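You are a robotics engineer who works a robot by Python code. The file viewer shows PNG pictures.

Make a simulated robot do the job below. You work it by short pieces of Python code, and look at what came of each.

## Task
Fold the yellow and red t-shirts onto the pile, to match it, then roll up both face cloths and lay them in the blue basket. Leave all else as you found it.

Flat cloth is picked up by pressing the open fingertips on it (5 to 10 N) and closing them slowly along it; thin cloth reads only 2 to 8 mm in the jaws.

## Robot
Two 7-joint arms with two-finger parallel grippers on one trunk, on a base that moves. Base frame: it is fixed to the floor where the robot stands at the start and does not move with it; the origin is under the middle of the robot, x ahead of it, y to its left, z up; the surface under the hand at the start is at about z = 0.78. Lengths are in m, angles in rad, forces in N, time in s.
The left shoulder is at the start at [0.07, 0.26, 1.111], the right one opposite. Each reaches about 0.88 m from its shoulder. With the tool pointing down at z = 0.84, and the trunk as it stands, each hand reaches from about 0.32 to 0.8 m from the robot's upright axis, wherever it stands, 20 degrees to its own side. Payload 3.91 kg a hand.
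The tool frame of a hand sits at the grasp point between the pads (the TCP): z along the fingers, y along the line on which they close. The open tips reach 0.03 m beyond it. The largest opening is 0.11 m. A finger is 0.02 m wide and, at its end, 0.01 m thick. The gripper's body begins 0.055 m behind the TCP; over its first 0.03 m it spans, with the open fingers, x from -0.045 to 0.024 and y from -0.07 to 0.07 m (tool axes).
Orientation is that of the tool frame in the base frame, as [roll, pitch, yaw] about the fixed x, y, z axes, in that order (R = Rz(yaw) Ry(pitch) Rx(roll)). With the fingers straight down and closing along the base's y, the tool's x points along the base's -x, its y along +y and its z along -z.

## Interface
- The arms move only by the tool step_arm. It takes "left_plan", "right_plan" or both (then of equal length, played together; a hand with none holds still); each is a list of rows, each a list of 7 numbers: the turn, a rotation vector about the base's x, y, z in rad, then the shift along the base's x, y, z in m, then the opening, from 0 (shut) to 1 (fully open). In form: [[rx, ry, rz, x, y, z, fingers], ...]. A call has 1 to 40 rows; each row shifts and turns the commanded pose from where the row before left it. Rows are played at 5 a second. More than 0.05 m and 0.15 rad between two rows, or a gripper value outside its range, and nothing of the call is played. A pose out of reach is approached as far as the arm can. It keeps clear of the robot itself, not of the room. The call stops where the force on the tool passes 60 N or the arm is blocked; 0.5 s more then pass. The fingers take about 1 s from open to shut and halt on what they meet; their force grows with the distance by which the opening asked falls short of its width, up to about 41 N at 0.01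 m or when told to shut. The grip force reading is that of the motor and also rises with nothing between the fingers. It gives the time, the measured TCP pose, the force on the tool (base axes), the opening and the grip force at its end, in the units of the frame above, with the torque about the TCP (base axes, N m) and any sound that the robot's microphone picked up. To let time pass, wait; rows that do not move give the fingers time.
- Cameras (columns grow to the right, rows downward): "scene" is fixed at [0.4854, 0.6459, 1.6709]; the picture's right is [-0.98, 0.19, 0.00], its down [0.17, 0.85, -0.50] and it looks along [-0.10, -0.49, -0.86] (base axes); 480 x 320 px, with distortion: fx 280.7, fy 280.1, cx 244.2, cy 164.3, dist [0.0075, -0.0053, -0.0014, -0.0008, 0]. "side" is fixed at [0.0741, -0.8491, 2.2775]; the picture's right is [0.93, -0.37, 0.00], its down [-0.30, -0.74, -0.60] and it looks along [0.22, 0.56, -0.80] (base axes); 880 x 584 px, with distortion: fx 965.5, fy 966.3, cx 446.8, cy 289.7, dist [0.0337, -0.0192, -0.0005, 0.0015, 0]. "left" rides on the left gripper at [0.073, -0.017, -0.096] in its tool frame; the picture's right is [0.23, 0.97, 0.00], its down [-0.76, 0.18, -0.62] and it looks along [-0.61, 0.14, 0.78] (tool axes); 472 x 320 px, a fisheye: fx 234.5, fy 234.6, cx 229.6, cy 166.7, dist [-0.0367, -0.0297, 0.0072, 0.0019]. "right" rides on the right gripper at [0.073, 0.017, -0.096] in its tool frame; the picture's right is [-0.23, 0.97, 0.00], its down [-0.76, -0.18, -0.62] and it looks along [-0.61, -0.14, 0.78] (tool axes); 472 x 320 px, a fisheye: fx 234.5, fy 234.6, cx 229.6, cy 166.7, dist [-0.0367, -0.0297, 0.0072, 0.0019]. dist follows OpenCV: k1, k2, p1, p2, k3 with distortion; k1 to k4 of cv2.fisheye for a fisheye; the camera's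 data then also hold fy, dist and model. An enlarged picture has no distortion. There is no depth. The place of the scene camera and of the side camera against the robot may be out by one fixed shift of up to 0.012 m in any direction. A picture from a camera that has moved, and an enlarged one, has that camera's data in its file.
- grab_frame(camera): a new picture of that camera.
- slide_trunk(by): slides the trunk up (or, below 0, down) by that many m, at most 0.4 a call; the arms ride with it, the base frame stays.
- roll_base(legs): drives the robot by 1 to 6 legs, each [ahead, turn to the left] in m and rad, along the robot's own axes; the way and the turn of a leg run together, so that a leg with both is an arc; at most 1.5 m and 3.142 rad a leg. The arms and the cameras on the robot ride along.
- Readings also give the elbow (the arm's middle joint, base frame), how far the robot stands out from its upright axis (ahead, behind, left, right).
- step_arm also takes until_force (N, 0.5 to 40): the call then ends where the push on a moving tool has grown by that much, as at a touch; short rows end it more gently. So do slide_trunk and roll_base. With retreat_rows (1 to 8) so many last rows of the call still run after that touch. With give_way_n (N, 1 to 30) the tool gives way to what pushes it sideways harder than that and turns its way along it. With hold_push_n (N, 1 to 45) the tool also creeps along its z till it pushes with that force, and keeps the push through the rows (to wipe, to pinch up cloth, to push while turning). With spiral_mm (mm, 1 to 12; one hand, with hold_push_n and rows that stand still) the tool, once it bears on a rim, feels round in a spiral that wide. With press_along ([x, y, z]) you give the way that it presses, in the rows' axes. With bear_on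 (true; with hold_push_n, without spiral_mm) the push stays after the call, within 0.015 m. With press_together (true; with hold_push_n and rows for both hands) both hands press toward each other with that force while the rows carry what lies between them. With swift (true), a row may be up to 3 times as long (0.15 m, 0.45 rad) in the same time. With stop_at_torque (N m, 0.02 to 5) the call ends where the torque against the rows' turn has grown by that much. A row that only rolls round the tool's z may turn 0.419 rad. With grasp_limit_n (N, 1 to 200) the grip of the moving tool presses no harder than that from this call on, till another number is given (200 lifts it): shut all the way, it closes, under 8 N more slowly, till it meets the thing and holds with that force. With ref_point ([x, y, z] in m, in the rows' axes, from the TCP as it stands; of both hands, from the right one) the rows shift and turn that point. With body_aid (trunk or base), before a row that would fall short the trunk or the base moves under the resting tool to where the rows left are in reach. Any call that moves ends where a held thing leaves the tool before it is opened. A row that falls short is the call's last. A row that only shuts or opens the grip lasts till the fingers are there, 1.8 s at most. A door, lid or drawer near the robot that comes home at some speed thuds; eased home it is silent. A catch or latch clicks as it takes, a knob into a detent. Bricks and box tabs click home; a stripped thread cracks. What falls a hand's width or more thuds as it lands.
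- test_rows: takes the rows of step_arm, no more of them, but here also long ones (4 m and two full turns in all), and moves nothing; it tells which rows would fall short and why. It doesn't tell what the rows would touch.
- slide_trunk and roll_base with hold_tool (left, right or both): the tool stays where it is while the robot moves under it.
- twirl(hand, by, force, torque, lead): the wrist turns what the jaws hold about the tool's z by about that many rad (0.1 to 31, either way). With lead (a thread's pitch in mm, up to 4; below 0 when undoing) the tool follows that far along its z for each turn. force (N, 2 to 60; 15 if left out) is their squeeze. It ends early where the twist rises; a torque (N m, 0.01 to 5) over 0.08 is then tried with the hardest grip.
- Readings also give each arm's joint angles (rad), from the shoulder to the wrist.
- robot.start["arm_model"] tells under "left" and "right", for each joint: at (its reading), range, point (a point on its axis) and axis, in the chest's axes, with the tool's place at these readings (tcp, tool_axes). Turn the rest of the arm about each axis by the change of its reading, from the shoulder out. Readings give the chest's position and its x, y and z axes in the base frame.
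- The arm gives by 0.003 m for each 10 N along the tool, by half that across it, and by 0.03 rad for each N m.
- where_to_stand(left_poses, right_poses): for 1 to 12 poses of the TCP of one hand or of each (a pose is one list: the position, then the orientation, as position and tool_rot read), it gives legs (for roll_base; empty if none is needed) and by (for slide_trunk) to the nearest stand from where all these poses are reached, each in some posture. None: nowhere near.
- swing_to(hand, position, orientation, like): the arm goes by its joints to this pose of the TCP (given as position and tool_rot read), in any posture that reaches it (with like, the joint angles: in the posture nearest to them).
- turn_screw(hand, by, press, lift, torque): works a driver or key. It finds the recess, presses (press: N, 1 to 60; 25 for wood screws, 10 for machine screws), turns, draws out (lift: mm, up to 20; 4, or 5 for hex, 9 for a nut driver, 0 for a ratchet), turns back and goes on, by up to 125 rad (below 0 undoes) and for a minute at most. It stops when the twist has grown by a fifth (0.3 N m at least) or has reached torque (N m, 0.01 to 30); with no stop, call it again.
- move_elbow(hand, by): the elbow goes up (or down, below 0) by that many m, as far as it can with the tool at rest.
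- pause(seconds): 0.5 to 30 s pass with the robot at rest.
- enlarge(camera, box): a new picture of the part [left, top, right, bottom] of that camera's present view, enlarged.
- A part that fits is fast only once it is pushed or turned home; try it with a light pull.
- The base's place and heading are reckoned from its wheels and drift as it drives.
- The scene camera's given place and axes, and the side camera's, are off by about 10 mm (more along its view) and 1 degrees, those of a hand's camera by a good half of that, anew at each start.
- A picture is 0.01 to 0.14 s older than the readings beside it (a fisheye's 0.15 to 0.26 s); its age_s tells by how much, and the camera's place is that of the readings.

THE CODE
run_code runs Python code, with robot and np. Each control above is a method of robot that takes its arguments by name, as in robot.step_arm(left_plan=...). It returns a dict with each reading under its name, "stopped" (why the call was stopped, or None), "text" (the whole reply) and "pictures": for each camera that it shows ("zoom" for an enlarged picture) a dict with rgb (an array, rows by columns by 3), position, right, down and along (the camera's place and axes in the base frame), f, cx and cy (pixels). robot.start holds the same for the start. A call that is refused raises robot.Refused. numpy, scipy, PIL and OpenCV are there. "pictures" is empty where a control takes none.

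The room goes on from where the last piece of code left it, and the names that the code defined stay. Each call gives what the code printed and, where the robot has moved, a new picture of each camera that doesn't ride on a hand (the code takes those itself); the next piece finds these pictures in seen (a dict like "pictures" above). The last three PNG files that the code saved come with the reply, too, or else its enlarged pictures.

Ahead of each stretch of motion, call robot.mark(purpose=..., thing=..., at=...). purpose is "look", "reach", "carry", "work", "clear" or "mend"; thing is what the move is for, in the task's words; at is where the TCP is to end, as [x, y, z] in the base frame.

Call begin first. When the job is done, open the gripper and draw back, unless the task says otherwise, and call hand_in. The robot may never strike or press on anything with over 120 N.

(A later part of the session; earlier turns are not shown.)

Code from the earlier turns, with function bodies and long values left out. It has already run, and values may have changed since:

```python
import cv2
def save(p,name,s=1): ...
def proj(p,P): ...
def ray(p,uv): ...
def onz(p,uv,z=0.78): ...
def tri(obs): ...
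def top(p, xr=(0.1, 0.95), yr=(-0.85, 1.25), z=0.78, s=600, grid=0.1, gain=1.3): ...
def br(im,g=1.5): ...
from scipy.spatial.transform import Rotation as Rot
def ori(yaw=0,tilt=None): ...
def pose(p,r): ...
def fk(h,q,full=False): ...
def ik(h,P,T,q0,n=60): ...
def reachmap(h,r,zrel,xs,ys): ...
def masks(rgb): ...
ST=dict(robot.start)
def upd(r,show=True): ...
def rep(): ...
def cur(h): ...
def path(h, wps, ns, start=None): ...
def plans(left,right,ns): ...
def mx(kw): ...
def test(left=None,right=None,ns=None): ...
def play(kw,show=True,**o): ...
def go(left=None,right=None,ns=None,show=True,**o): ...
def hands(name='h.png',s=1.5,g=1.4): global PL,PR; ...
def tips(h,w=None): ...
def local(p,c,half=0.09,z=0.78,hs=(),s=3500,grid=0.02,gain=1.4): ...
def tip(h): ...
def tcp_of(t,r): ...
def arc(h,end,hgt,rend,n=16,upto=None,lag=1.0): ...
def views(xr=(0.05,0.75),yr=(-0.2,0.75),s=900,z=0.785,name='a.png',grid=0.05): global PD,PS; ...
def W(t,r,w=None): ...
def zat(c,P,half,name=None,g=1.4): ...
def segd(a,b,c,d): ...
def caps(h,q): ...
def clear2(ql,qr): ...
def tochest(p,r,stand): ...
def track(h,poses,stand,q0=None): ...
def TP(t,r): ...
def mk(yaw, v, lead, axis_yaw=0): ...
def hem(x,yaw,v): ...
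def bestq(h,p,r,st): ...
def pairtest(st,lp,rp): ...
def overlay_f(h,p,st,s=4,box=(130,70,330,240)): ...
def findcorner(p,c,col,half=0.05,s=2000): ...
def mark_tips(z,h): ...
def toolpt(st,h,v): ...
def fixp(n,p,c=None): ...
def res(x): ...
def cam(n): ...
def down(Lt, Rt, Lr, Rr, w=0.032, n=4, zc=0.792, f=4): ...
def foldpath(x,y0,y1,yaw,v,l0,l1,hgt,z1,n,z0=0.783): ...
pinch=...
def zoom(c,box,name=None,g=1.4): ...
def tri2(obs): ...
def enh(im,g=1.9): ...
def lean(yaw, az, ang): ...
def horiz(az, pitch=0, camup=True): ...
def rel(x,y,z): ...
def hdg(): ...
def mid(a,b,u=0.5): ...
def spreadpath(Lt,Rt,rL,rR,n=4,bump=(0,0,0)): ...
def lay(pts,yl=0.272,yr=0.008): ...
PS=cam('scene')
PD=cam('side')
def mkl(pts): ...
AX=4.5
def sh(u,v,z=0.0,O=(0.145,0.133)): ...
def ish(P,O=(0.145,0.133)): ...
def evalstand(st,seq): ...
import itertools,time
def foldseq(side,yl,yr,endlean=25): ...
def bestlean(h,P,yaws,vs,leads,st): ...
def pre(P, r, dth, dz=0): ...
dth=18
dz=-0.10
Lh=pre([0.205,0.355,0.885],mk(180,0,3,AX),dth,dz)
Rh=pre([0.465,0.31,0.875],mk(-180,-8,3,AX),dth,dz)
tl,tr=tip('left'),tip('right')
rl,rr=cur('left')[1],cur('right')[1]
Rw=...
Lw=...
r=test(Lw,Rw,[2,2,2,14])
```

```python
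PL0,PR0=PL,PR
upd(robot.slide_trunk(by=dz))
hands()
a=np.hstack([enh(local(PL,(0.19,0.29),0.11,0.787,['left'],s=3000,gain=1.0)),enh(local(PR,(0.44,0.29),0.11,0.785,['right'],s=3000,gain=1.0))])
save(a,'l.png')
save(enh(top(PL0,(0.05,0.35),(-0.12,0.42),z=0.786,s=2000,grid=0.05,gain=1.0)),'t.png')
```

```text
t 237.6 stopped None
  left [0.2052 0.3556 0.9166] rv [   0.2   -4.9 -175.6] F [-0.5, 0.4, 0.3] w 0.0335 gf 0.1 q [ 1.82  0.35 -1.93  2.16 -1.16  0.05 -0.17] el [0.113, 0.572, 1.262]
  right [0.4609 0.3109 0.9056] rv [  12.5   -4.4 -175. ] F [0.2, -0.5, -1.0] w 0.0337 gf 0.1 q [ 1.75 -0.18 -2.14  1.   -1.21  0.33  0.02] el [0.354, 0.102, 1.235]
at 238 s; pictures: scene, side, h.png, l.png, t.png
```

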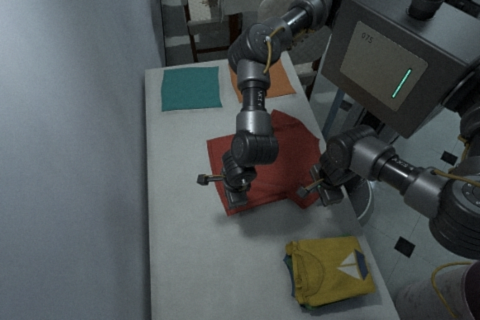

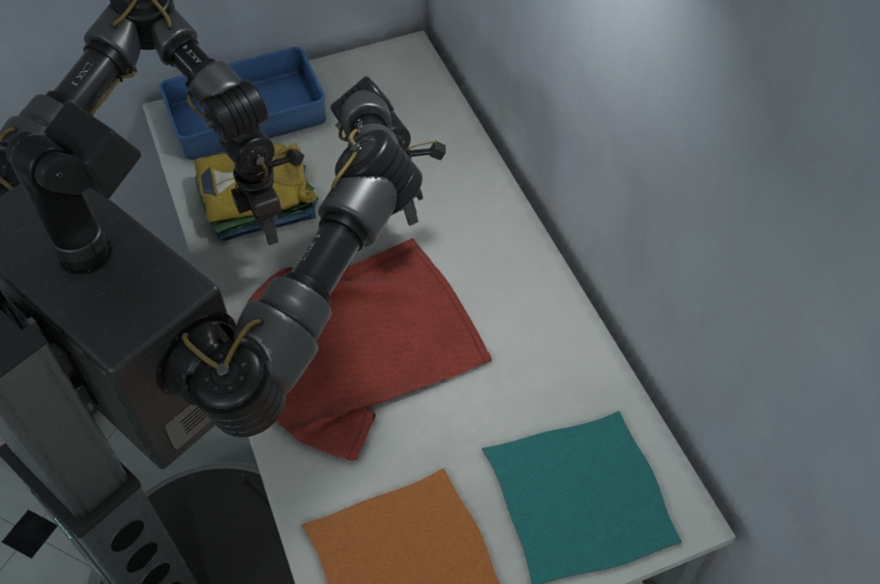

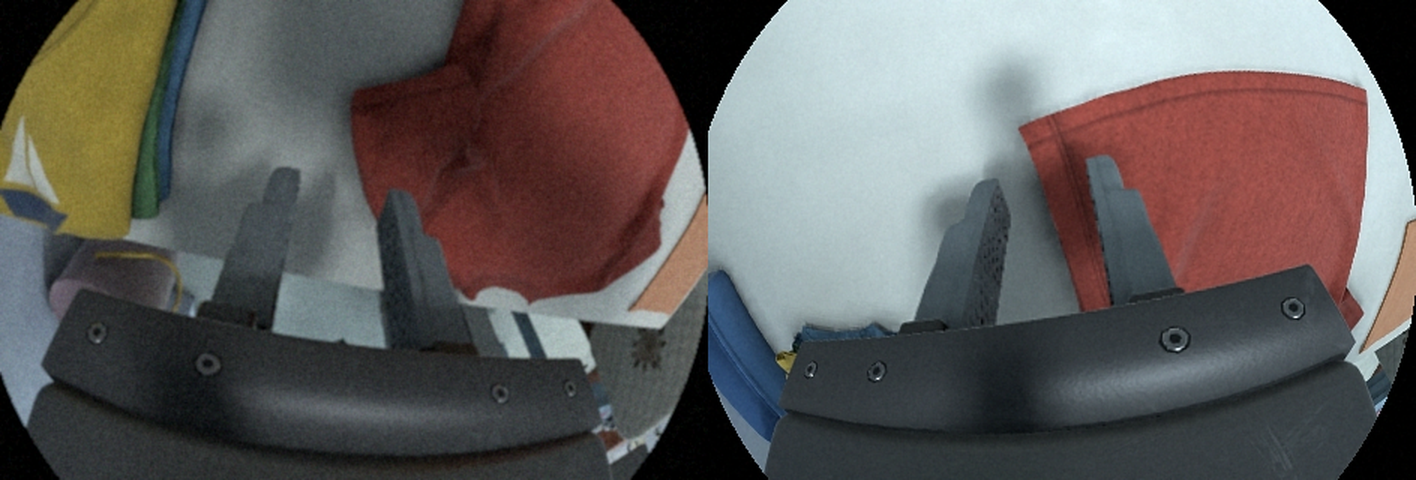

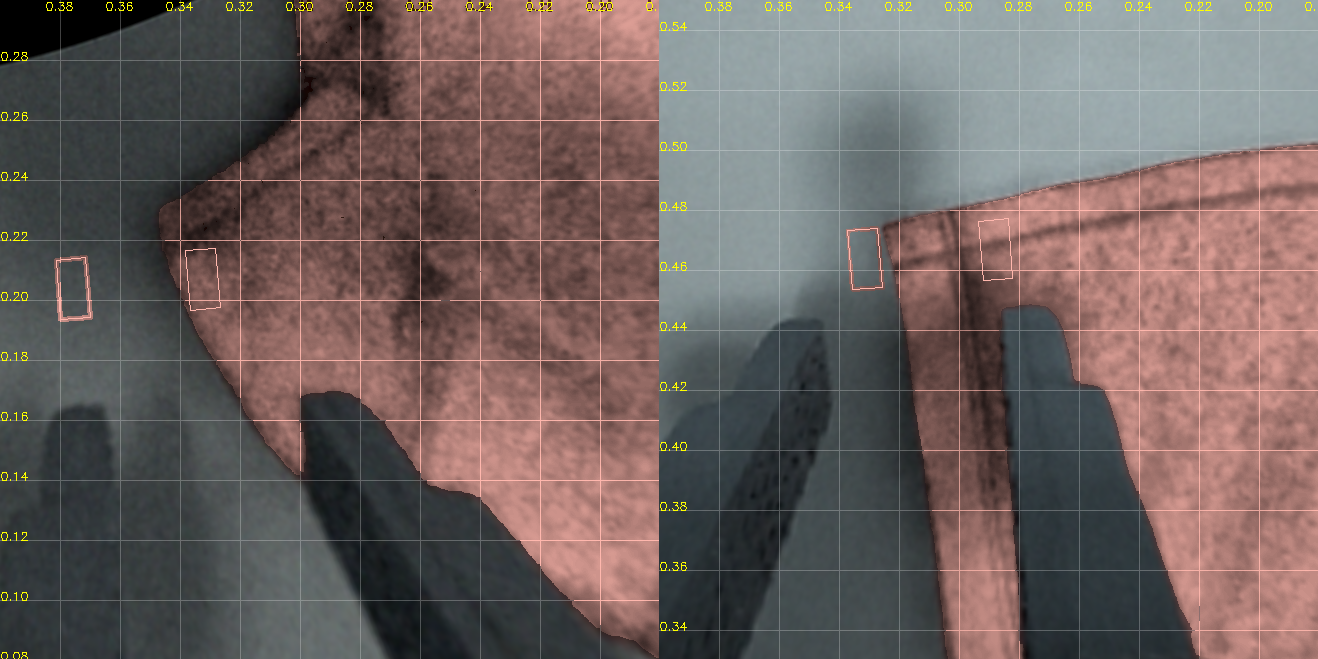

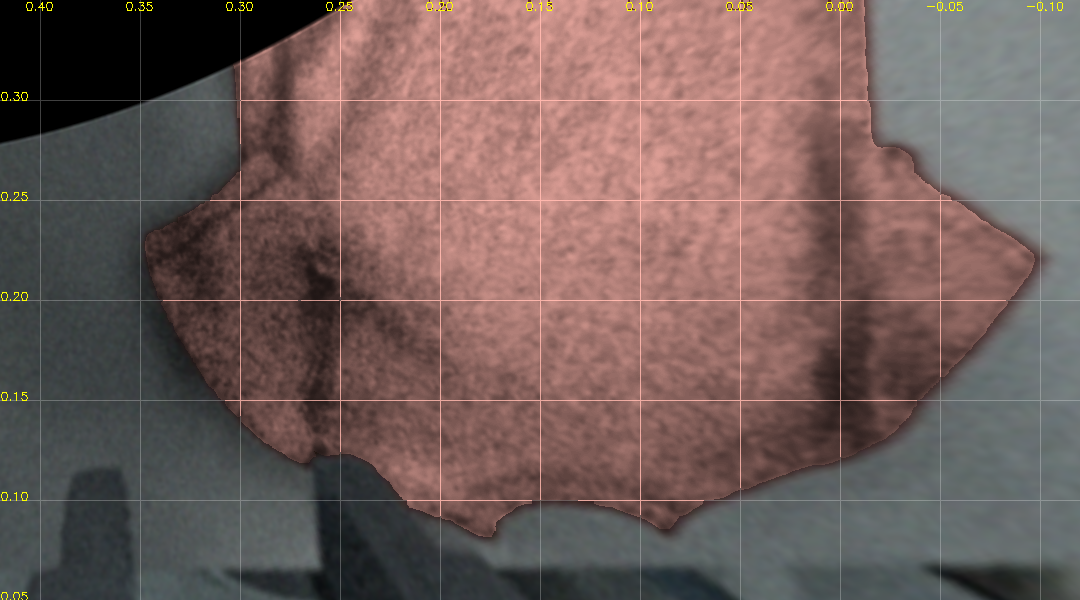

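```python
O_=(0.145,0.135);AX=4.2
def sh(u,v,z=0.0):
    a=np.radians(AX);return np.array([O_[0]+u*np.cos(a)-v*np.sin(a),O_[1]+u*np.sin(a)+v*np.cos(a),z])
def ish(P):
    a=np.radians(AX);d=np.array(P[:2])-O_;return np.round([d[0]*np.cos(a)+d[1]*np.sin(a),-d[0]*np.sin(a)+d[1]*np.cos(a)],4)
robot.mark(purpose='reach',thing='red t-shirt',at=[0.213,0.332,0.812])
ok=down((0.214,0.3315),(0.458,0.3085),mk(180,0,6,9),mk(-180,-2,3,7),w=0.034,n=5,zc=0.797)
rep()
if ok:
    robot.mark(purpose='work',thing='red t-shirt',at=[0.212,0.346,0.812])
    pinch({'left':[-np.sin(.157),np.cos(.157),0],'right':[-np.sin(.122),np.cos(.122),0]},n=7,pre=3,post=2)
    hands()
```

```text
{'left_plan': (np.float64(0.0185), np.float64(0.019), 5), 'right_plan': (np.float64(0.0158), np.float64(0.023), 5)}
every row is in reach
STOP: stopped in row 5 (left hand): the force on the tool changed by as much as was asked; the commanded pose now lies on the row's line, as far along as the tool got
t 240.6 stopped stopped in row 5 (left hand): the force on the tool changed by as much as was asked; the commanded pose now lies on the row's line, as far along as the tool got
  left [0.2142 0.335  0.8128] rv [   0.5   -8.8 -170.5] F [-0.3, 0.4, 0.7] w 0.0335 gf 0.1 q [ 1.57  0.3  -2.01  2.   -1.07 -0.16 -0.21] el [0.133, 0.561, 1.173]
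  right [0.4568 0.3101 0.8128] rv [   3.3   -4.5 -172.9] F [0.6, -0.4, 0.0] w 0.0337 gf 0.2 q [ 1.54 -0.24 -2.2   0.74 -1.15  0.38 -0.16] el [0.342, 0.118, 1.157]
t 243.3 stopped None
  left [0.2111 0.3481 0.8121] rv [   1.1   -9.8 -170.5] F [0.0, -1.4, 6.3] w 0.0023 gf 41.0 q [ 1.57  0.34 -2.01  2.01 -1.05 -0.16 -0.26] el [0.122, 0.575, 1.172]
  right [0.4551 0.3235 0.8123] rv [   4.    -4.9 -172.7] F [1.2, -1.0, 7.3] w 0.0031 gf 40.6 q [ 1.52 -0.32 -2.27  0.6  -1.15  0.46 -0.2 ] el [0.32, 0.1379, 1.146]
["left joints allow a turn about the tool's z of: [2.793, -3.316]", "right joints allow a turn about the tool's z of: [3.491, -3.142]"]
at 243 s; pictures: scene, side, h.png
```

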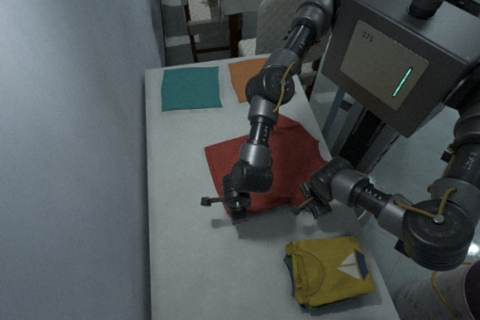

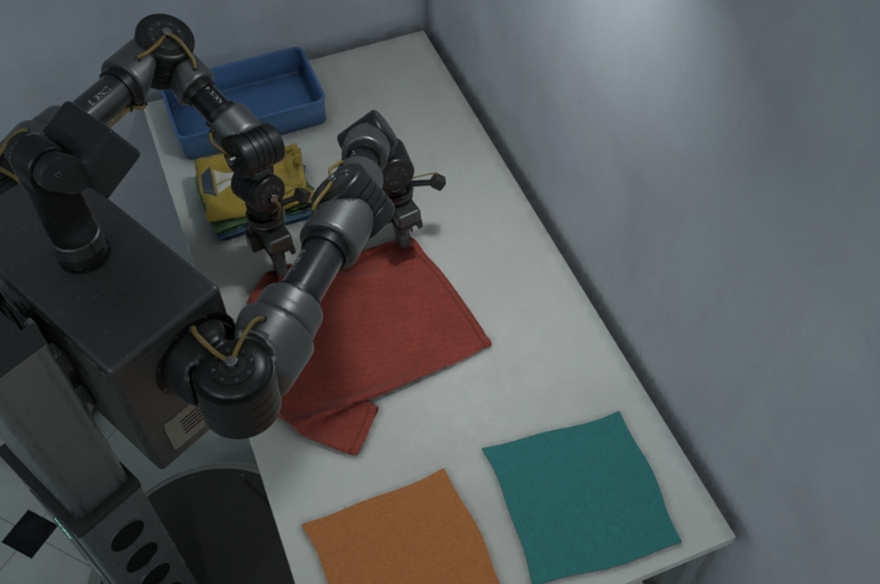

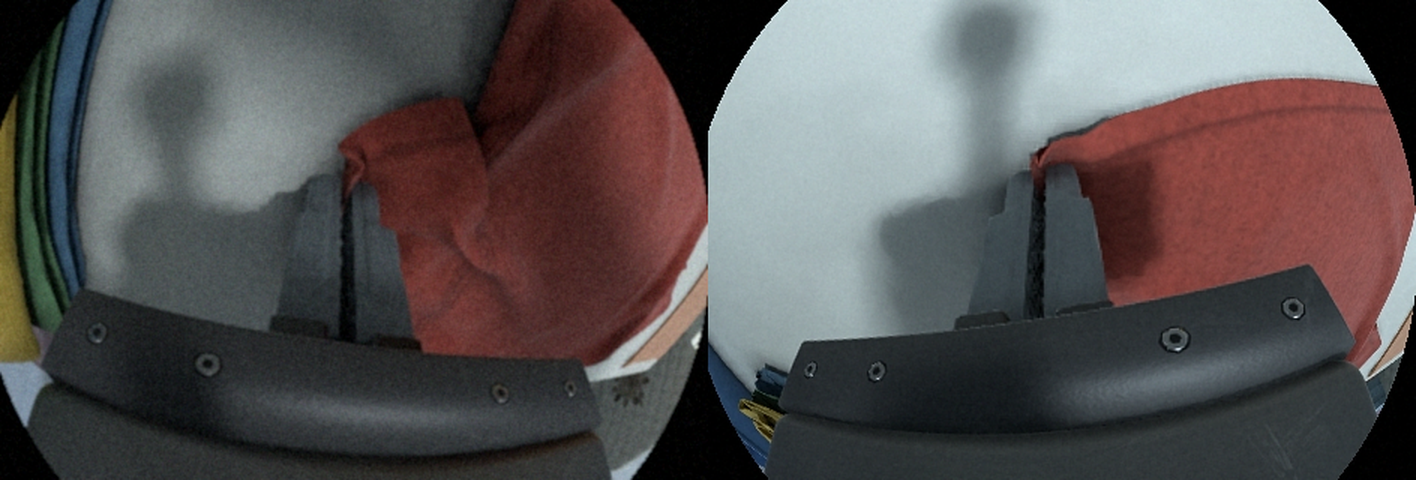

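```python
views(xr=(0.05,0.6),yr=(-0.15,0.42),s=1100)
save(np.hstack([enh(top(PL,(0.05,0.4),(-0.12,0.40),z=0.786,s=1300,grid=0.05,gain=1.0))[:450],enh(top(PR,(0.22,0.57),(-0.12,0.40),z=0.785,s=1300,grid=0.05,gain=1.0))[:450]]),'t.png')
print(tip('left'),tip('right'))
```

```text
[0.21174291 0.34469902 0.78230034] [0.45657196 0.32188546 0.78237966]
at 243 s; pictures: a.png, t.png
```

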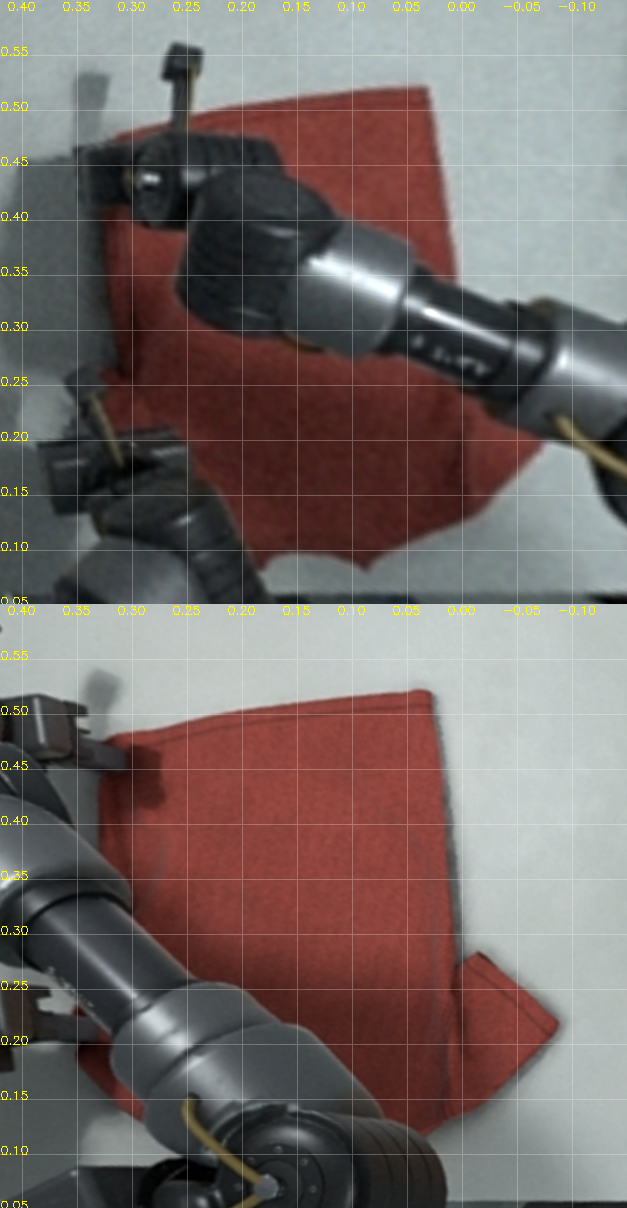

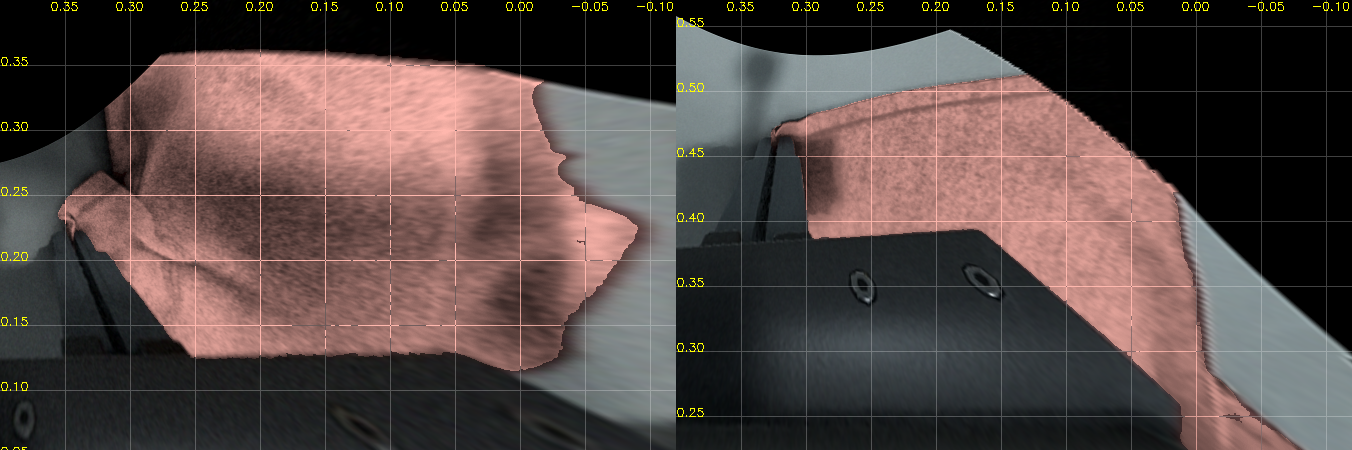

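```python
O_=(0.145,0.1424);AX=7.7
def fold2(h,u1,v1,hgt,z1,yaw,vl,l1,n,ph=(0,1),start=None):
    t0,r0=start if start else (tip(h),cur(h)[1]);e=sh(u1,v1,z1);r1=mk(yaw,vl,l1,AX);w=[]
    for i in range(1,n+1):
        u=ph[0]+(ph[1]-ph[0])*i/n;th=np.pi*(0.6*u+0.4*(3*u*u-2*u**3));c=(1-np.cos(th))/2
        t=t0+(e-t0)*c;t[2]+=hgt*np.sin(th);w.append(W(t,mid(r0,r1,u)))
    return w
print(ish(tip('left')),ish(tip('right')))
for le in(-30,-20,-12):
    Lw=fold2('left',0.093,-0.013,0.082,0.803,180,0,le,14);Rw=fold2('right',0.333,0.050,0.032,0.802,-180,0,-30,14)
    r=test(Lw,Rw,[1]*14)
```

```text
[0.0932 0.1915] [0.3328 0.1361]
{'left_plan': (np.float64(0.029), np.float64(0.046), 14), 'right_plan': (np.float64(0.0131), np.float64(0.042), 14)}
left hand would fall short: row 10, 11, 12, 13, 14 (row 10: joint 2, 5 at its end (1 is at the shoulder); short by 0.016 m and 0.035 rad; no clear posture reaches the last pose from here; with body_aid the robot looks for a place from which the rows are in reach)
{'left_plan': (np.float64(0.0287), np.float64(0.033), 14), 'right_plan': (np.float64(0.0131), np.float64(0.042), 14)}
left hand would fall short: row 11, 12, 13, 14 (row 11: joint 2, 5 at its end (1 is at the shoulder); short by 0.006 m and 0.017 rad; no clear posture reaches the last pose from here; it does with the tool turned by [-0.314, -0.401, -0.122] rad about the base axes; with body_aid the robot looks for a place from which the rows are in reach)
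{'left_plan': (np.float64(0.0284), np.float64(0.023), 14), 'right_plan': (np.float64(0.0131), np.float64(0.042), 14)}
left hand would fall short: row 14 (row 14: joint 2, 5 at its end (1 is at the shoulder); short by 0.012 m and 0.035 rad; the last pose is in reach with the trunk moved by -0.55 m; with body_aid the robot looks for a place from which the rows are in reach)
at 243 s; pictures: scene, side
```

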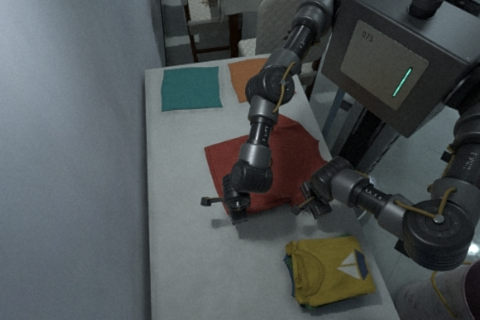

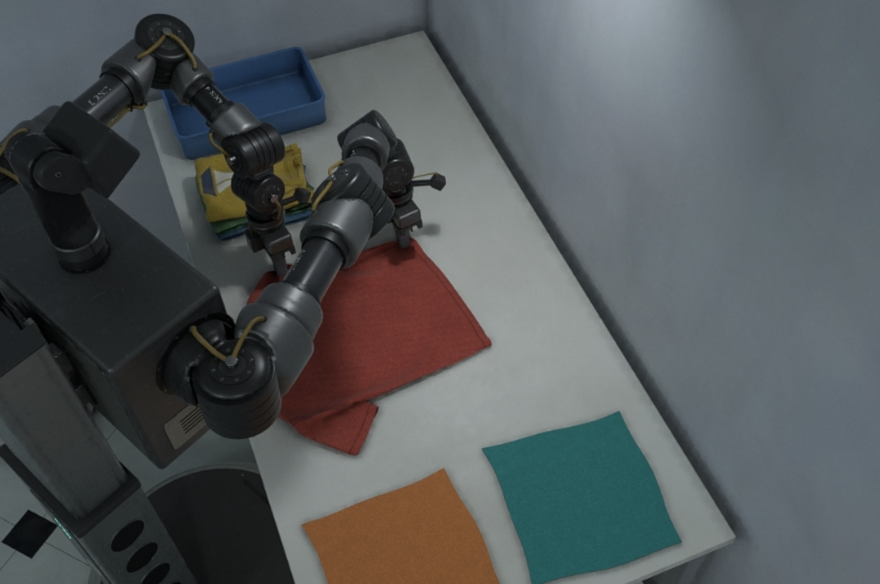

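```python
SL=(tip('left'),cur('left')[1]);SR=(tip('right'),cur('right')[1])
fa=lambda n,ph:(fold2('left',0.093,-0.013,0.082,0.803,180,0,-28,n,ph,SL),fold2('right',0.333,0.050,0.032,0.802,-180,0,-30,n,ph,SR))
La,Ra=fa(7,(0,0.5));Lb,Rb=fa(7,(0.5,1))
for hd in(2,6,10,14):
    st=(-0.107,0.057,hd,1.184);print(hd,evalstand(st,[(La[-1][:2],Ra[-1][:2]),(Lb[3][:2],Rb[3][:2]),(Lb[-1][:2],Rb[-1][:2])]).tolist())
robot.mark(purpose='work',thing='red t-shirt',at=list(Lb[-1][0]))
go(La,Ra,[1]*7)
views(xr=(0.05,0.6),yr=(-0.15,0.42),s=1000);hands()
```

```text
2 [[0.0, 0.05, 0.077], [0.0, 0.0, 0.001], [0.0, 0.0, 0.001]]
6 [[0.0, 0.037, 0.07], [0.0, 0.0, 0.039], [0.0, 0.0, 0.023]]
10 [[0.0, 0.0, 0.066], [0.0, 0.0, 0.049], [0.015, 0.0, 0.049]]
14 [[0.0, 0.0, 0.094], [0.0, 0.0, 0.059], [0.033, 0.0, 0.076]]
t 246.1 stopped None
  left [0.2267 0.239  0.9017] rv [  -0.8   16.4 -170.9] F [-0.4, 0.7, 0.1] w 0.0023 gf 40.9 q [ 1.87 -0.19 -2.    1.97 -1.21  0.13  0.22] el [0.199, 0.391, 1.283]
  right [0.4625 0.2716 0.8499] rv [-1.000e-01  2.050e+01 -1.715e+02] F [-0.2, 0.4, -0.2] w 0.0031 gf 40.9 q [ 1.59  0.18 -1.94  1.31 -0.98  0.12 -0.06] el [0.425, -0.011, 1.184]
["left joints allow a turn about the tool's z of: [3.316, -2.793]", "right joints allow a turn about the tool's z of: [3.316, -3.316]"]
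at 246 s; pictures: scene, side, a.png, h.png
```

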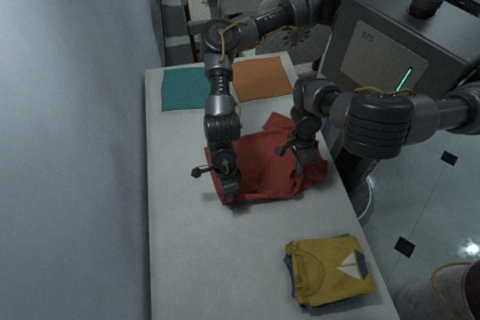

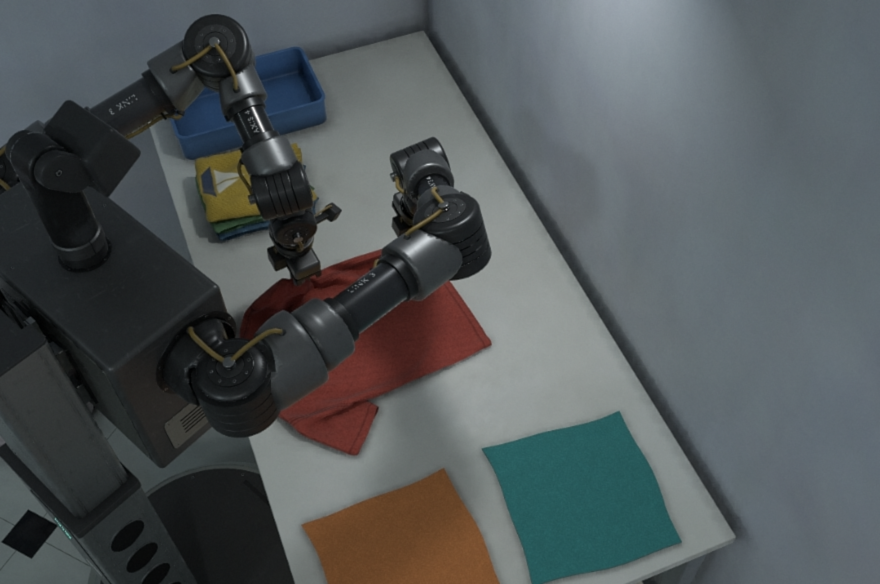

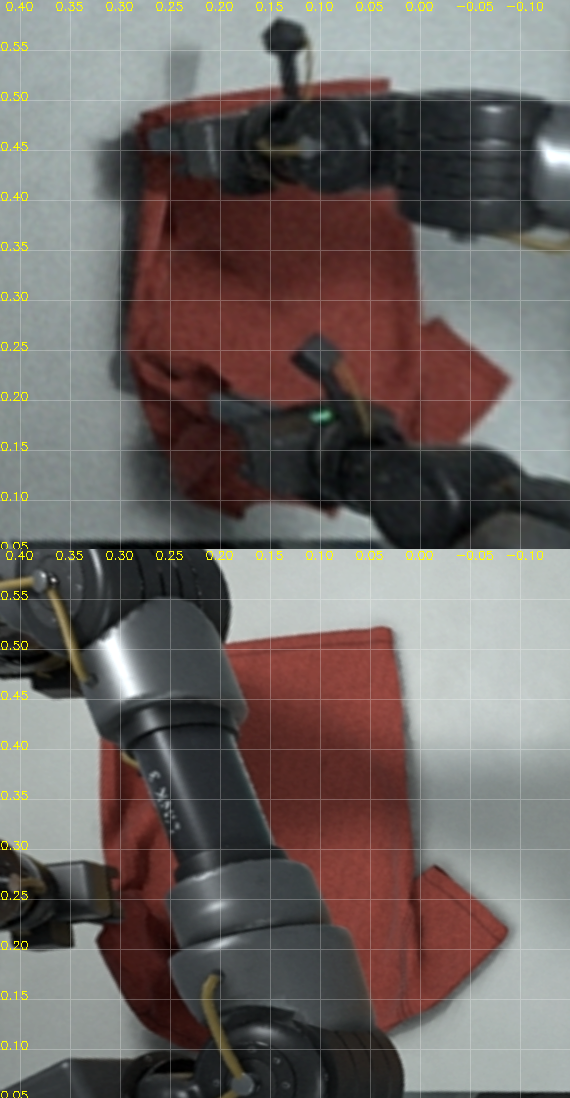

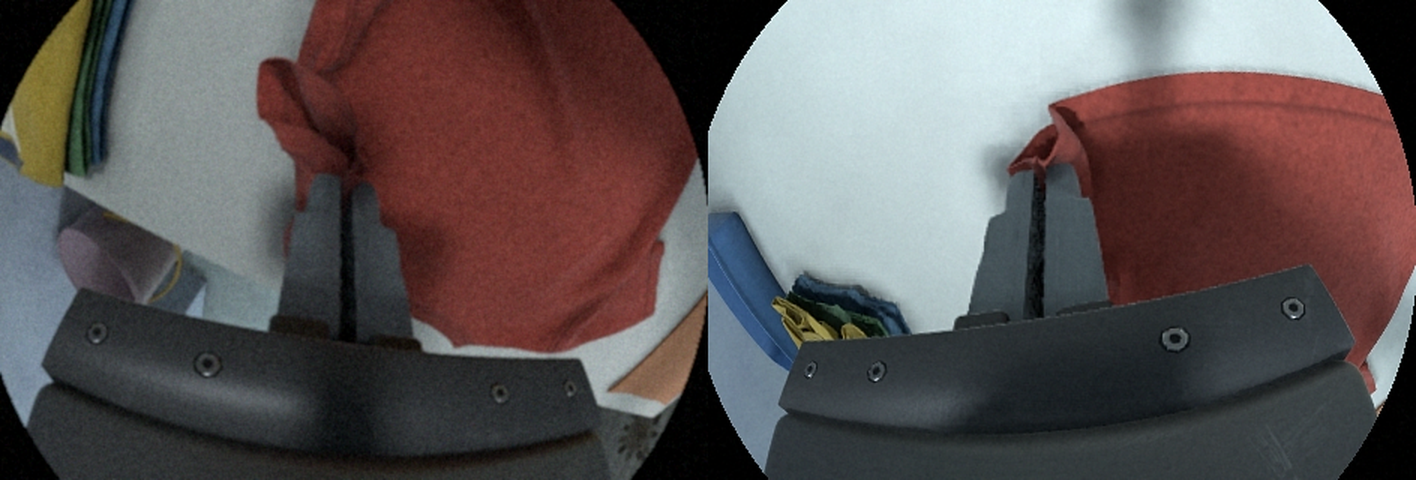

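```python
upd(robot.roll_base(legs=[[0,np.radians(9.5)-ST['robot x, y, heading'][2]]],hold_tool='both'))
print(ST['robot x, y, heading'],ish(tip('left')),ish(tip('right')))
for le in(-22,-15,-10):
    Lw=[W(sh(0.083,0.045,0.872),mk(180,0,-12,AX)),W(sh(0.072,0.0,0.848),mk(180,0,(le-12)/2,AX)),W(sh(0.066,-0.025,0.82),mk(180,0,le,AX))]
    Rw=[W(sh(0.333,0.075,0.823),mk(-180,0,-21,AX)),W(sh(0.333,0.060,0.815),mk(-180,0,-26,AX)),W(sh(0.333,0.051,0.808),mk(-180,0,-29,AX))]
    r=test(Lw,Rw,[2,2,2])
    if 'every row' in r['text']: break
print(le)
```

```text
t 249.5 stopped None
  left [0.2275 0.2368 0.9016] rv [  -0.9   16.8 -171.2] F [0.0, 0.8, 0.3] w 0.0023 gf 41.3 q [ 1.87  0.07 -2.05  2.27 -1.21  0.05  0.53] el [0.283, 0.381, 1.284]
  right [0.4642 0.2682 0.8494] rv [  -0.2   20.6 -171.9] F [-0.6, 0.2, 0.1] w 0.0031 gf 40.7 q [ 1.56 -0.36 -2.07  0.69 -0.98  0.44 -0.33] el [0.316, 0.022, 1.166]
[-0.1094, 0.0597, 0.153] [0.0945 0.0883] [0.3336 0.089 ]
{'left_plan': (np.float64(0.0278), np.float64(0.044), 6), 'right_plan': (np.float64(0.0099), np.float64(0.065), 6)}
every row is in reach
-22
at 250 s; pictures: scene, side
```

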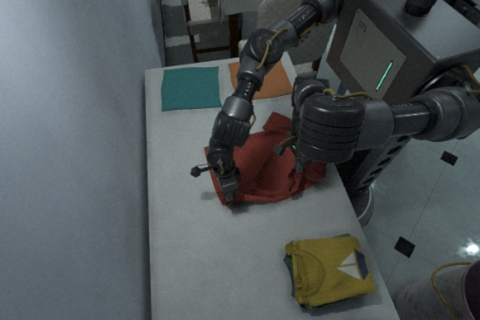

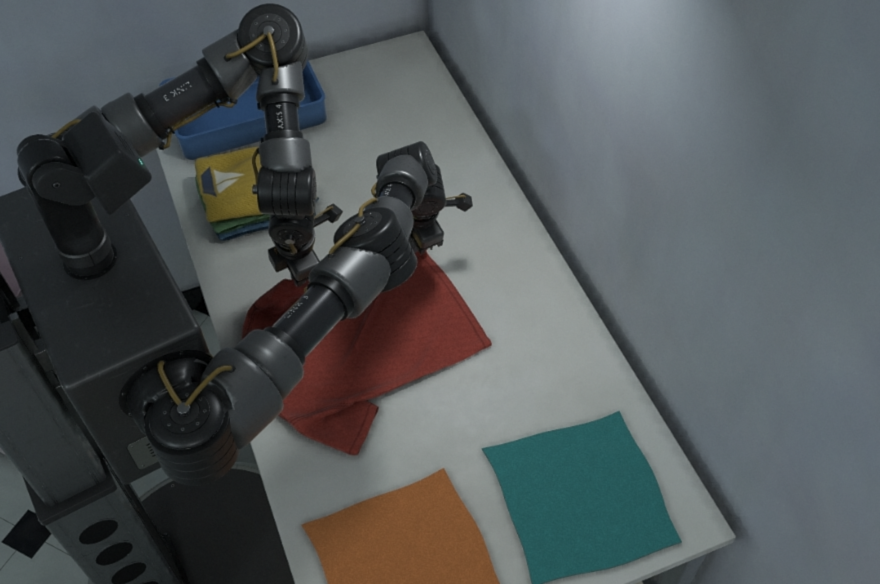

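```python
go(Lw,Rw,[2,2,2])
def shtop(p,ur=(-0.1,0.42),vr=(-0.28,0.28),z=0.787,s=1400,gain=1.0,lines=(-0.0875,0,0.0875),e=True):
    W_=int((vr[1]-vr[0])*s);H=int((ur[1]-ur[0])*s)
    U,V=np.meshgrid(ur[1]-np.arange(H)/s,vr[1]-np.arange(W_)/s,indexing='ij');a=np.radians(AX)
    P=np.stack([O_[0]+U*np.cos(a)-V*np.sin(a),O_[1]+U*np.sin(a)+V*np.cos(a),np.full_like(U,z)],-1)
    uv=proj(p,P).astype(np.float32);im=cv2.remap(p['rgb'],uv[...,0],uv[...,1],cv2.INTER_CUBIC)
    im=enh(im) if e else br(im,1.3)
    im=np.ascontiguousarray(im);o=im.copy()
    for v in lines: cv2.line(o,(int((vr[1]-v)*s),0),(int((vr[1]-v)*s),H),(0,255,255),1)
    im=cv2.addWeighted(o,0.6,im,0.4,0)
    for u in np.arange(np.ceil(ur[0]/0.05)*0.05,ur[1],0.05):
        y=int((ur[1]-u)*s);cv2.line(im,(0,y),(12,y),(255,255,0),1);cv2.putText(im,'%.2f'%u,(14,y+4),0,0.4,(255,255,0),1)
    for v in np.arange(np.ceil(vr[0]/0.05)*0.05,vr[1],0.05):
        x=int((vr[1]-v)*s);cv2.line(im,(x,0),(x,12),(255,255,0),1);cv2.putText(im,'%.2f'%v,(x-15,24),0,0.4,(255,255,0),1)
    return im
def shv(name='a.png',**k):
    global PS,PD
    PS=zat('scene',sh(0.16,0,0.787),62);PD=zat('side',sh(0.16,0,0.787),135)
    save(np.hstack([shtop(PS,**k),shtop(PD,**k)]),name)
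shv();hands()
```

```text
t 251.5 stopped None
  left [0.2152 0.1156 0.8479] rv [  -2.    32.3 -169.3] F [0.0, 0.4, 0.2] w 0.0023 gf 41.2 q [ 1.74 -0.4  -2.08  1.86 -1.3   0.21  0.6 ] el [0.279, 0.209, 1.227]
  right [0.4698 0.2235 0.8344] rv [  -2.6   43.2 -167.1] F [0.0, 0.8, 0.1] w 0.0029 gf 40.7 q [ 1.47 -0.   -1.88  1.08 -0.78  0.26 -0.37] el [0.367, -0.101, 1.14]
["left joints allow a turn about the tool's z of: [3.491, -2.443]", "right joints allow a turn about the tool's z of: [4.189, -3.142]"]
at 252 s; pictures: scene, side, a.png, h.png
```

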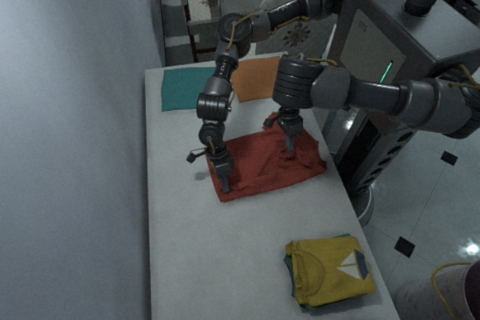

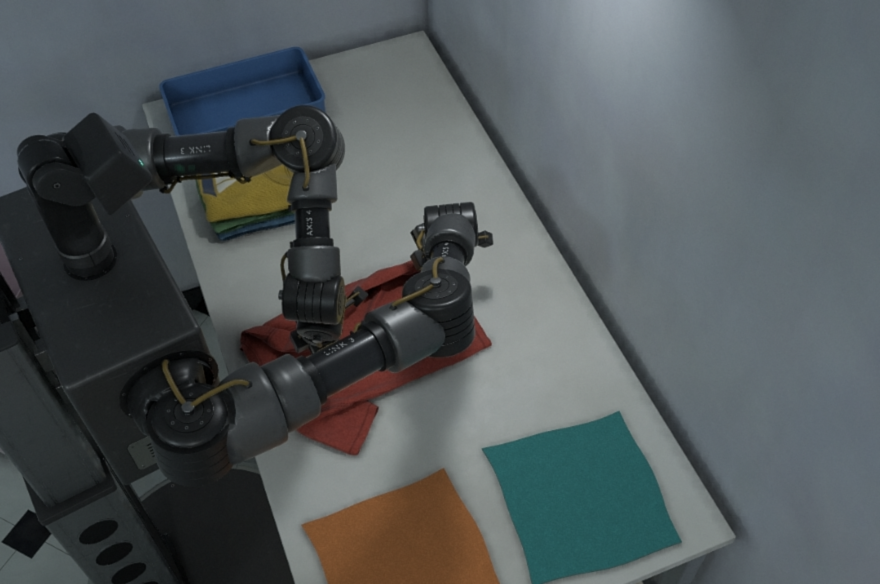

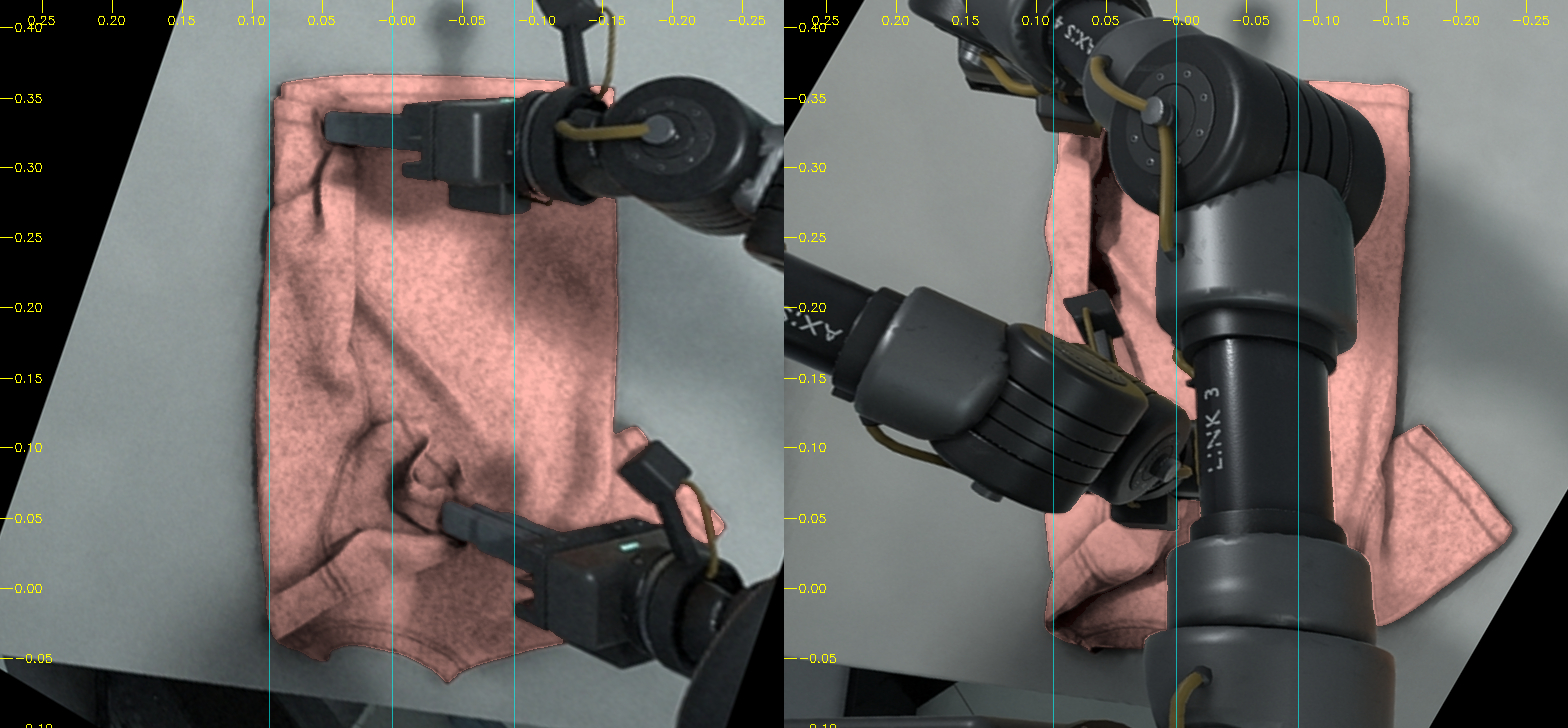

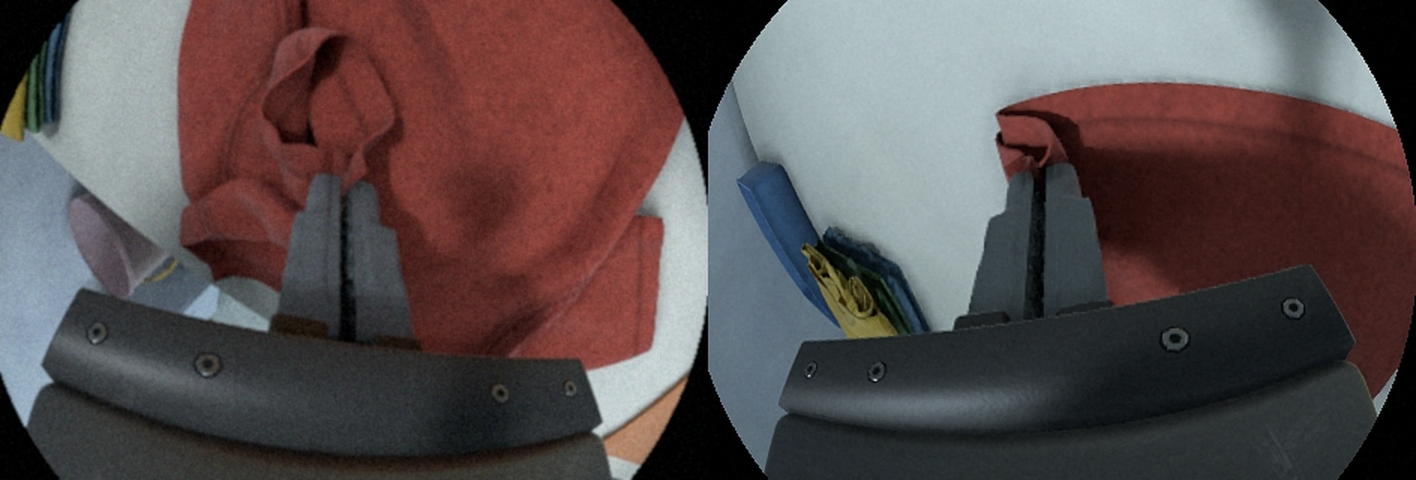

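```python
dth=-14.5
Lh=pre(sh(0.337,-0.150,0.868),mk(180,-2,-3,AX),dth);Rh=pre(sh(0.040,-0.226,0.868),mk(-180,0,-3,AX),dth)
print(Lh[0],Rh[0])
Lw=[W(sh(0.066,-0.035,0.806),mk(180,0,-17,AX)),W(sh(0.066,-0.046,0.806),mk(180,0,-13,AX),0.02),W(sh(0.068,-0.062,0.83),mk(180,0,-7,AX),0.028),W(sh(0.10,-0.02,0.875),mk(180,0,0,AX+3),0.034),W(sh(0.18,0.01,0.885),mk(180,0,0,AX+8),0.034),W(Lh[0],Lh[1],0.034)]
Rw=[W(sh(0.333,0.048,0.801),mk(-180,0,-30,AX)),W(sh(0.333,0.034,0.802),mk(-180,0,-30,AX),0.02),W(sh(0.333,0.005,0.825),mk(-180,0,-26,AX),0.028),W(sh(0.30,-0.12,0.875),mk(-180,0,-14,AX+3),0.034),W(sh(0.20,-0.20,0.885),mk(-180,0,-7,AX+8),0.034),W(Rh[0],Rh[1],0.034)]
ns=[2,2,2,4,4,5]
r=test(Lw,Rw,ns)
st=(-0.109,0.06,8.8,1.184)
print(evalstand(st,[(a[:2],b[:2]) for a,b in zip(Lw,Rw)]))
```

```text
[0.48488484 0.19191424 0.868     ] [0.23861717 0.00932936 0.868     ]
{'left_plan': (np.float64(0.0393), np.float64(0.052), 19), 'right_plan': (np.float64(0.0378), np.float64(0.054), 19)}
every row is in reach
[[0.    0.    0.053]
 [0.    0.    0.075]
 [0.    0.    0.094]
 [0.    0.    0.1  ]
 [0.    0.    0.065]
 [0.    0.    0.16 ]]
at 252 s; pictures: scene, side
```

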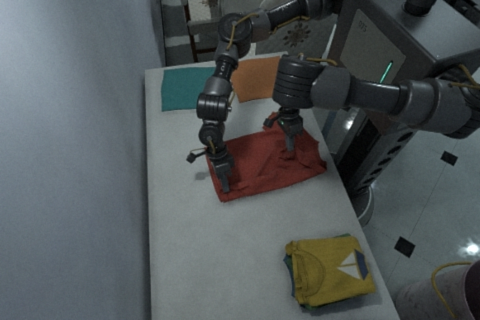

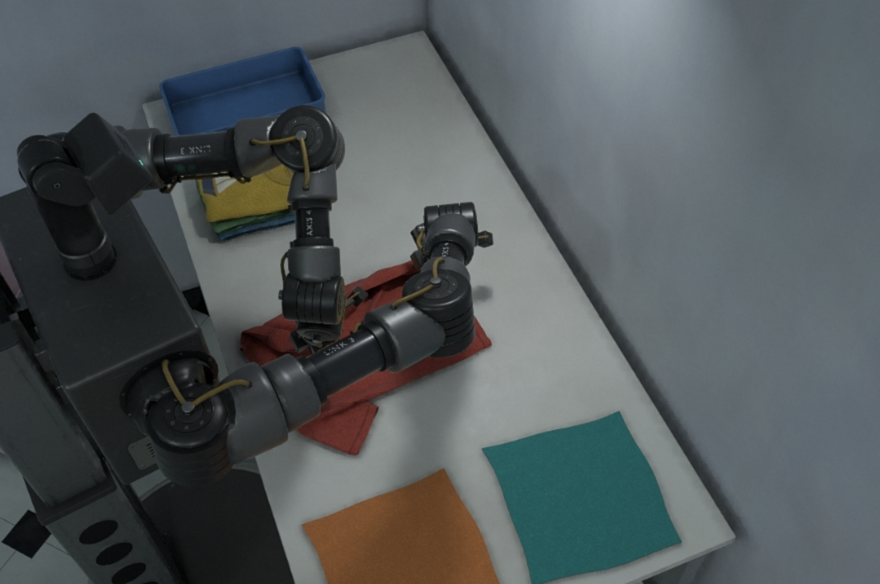

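```python
robot.mark(purpose='clear',thing='red t-shirt',at=list(Lw[-1][0]))
go(Lw,Rw,ns,show=False)
shv('a0.png')
robot.mark(purpose='reach',thing='red t-shirt',at=list(sh(0.337,-0.150,0.898)))
upd(robot.roll_base(legs=[[0,np.radians(dth)]]))
shv();hands()
```

```text
t 257.9 stopped None
  left [0.4985 0.035  0.8978] rv [   2.5    5.4 -172.6] F [-0.1, 0.7, 0.2] w 0.0337 gf 0.2 q [ 1.77 -0.14 -2.19  1.08 -1.13  0.44 -0.09] el [0.344, 0.196, 1.243]
  right [ 0.2153 -0.0796  0.898 ] rv [  -0.7    4.8 -172.6] F [-0.3, 0.1, -0.1] w 0.034 gf 0.1 q [ 1.76  0.22 -1.91  2.38 -1.18 -0.1   0.31] el [0.299, -0.298, 1.245]
at 258 s; pictures: scene, side, a0.png, a.png, h.png
```

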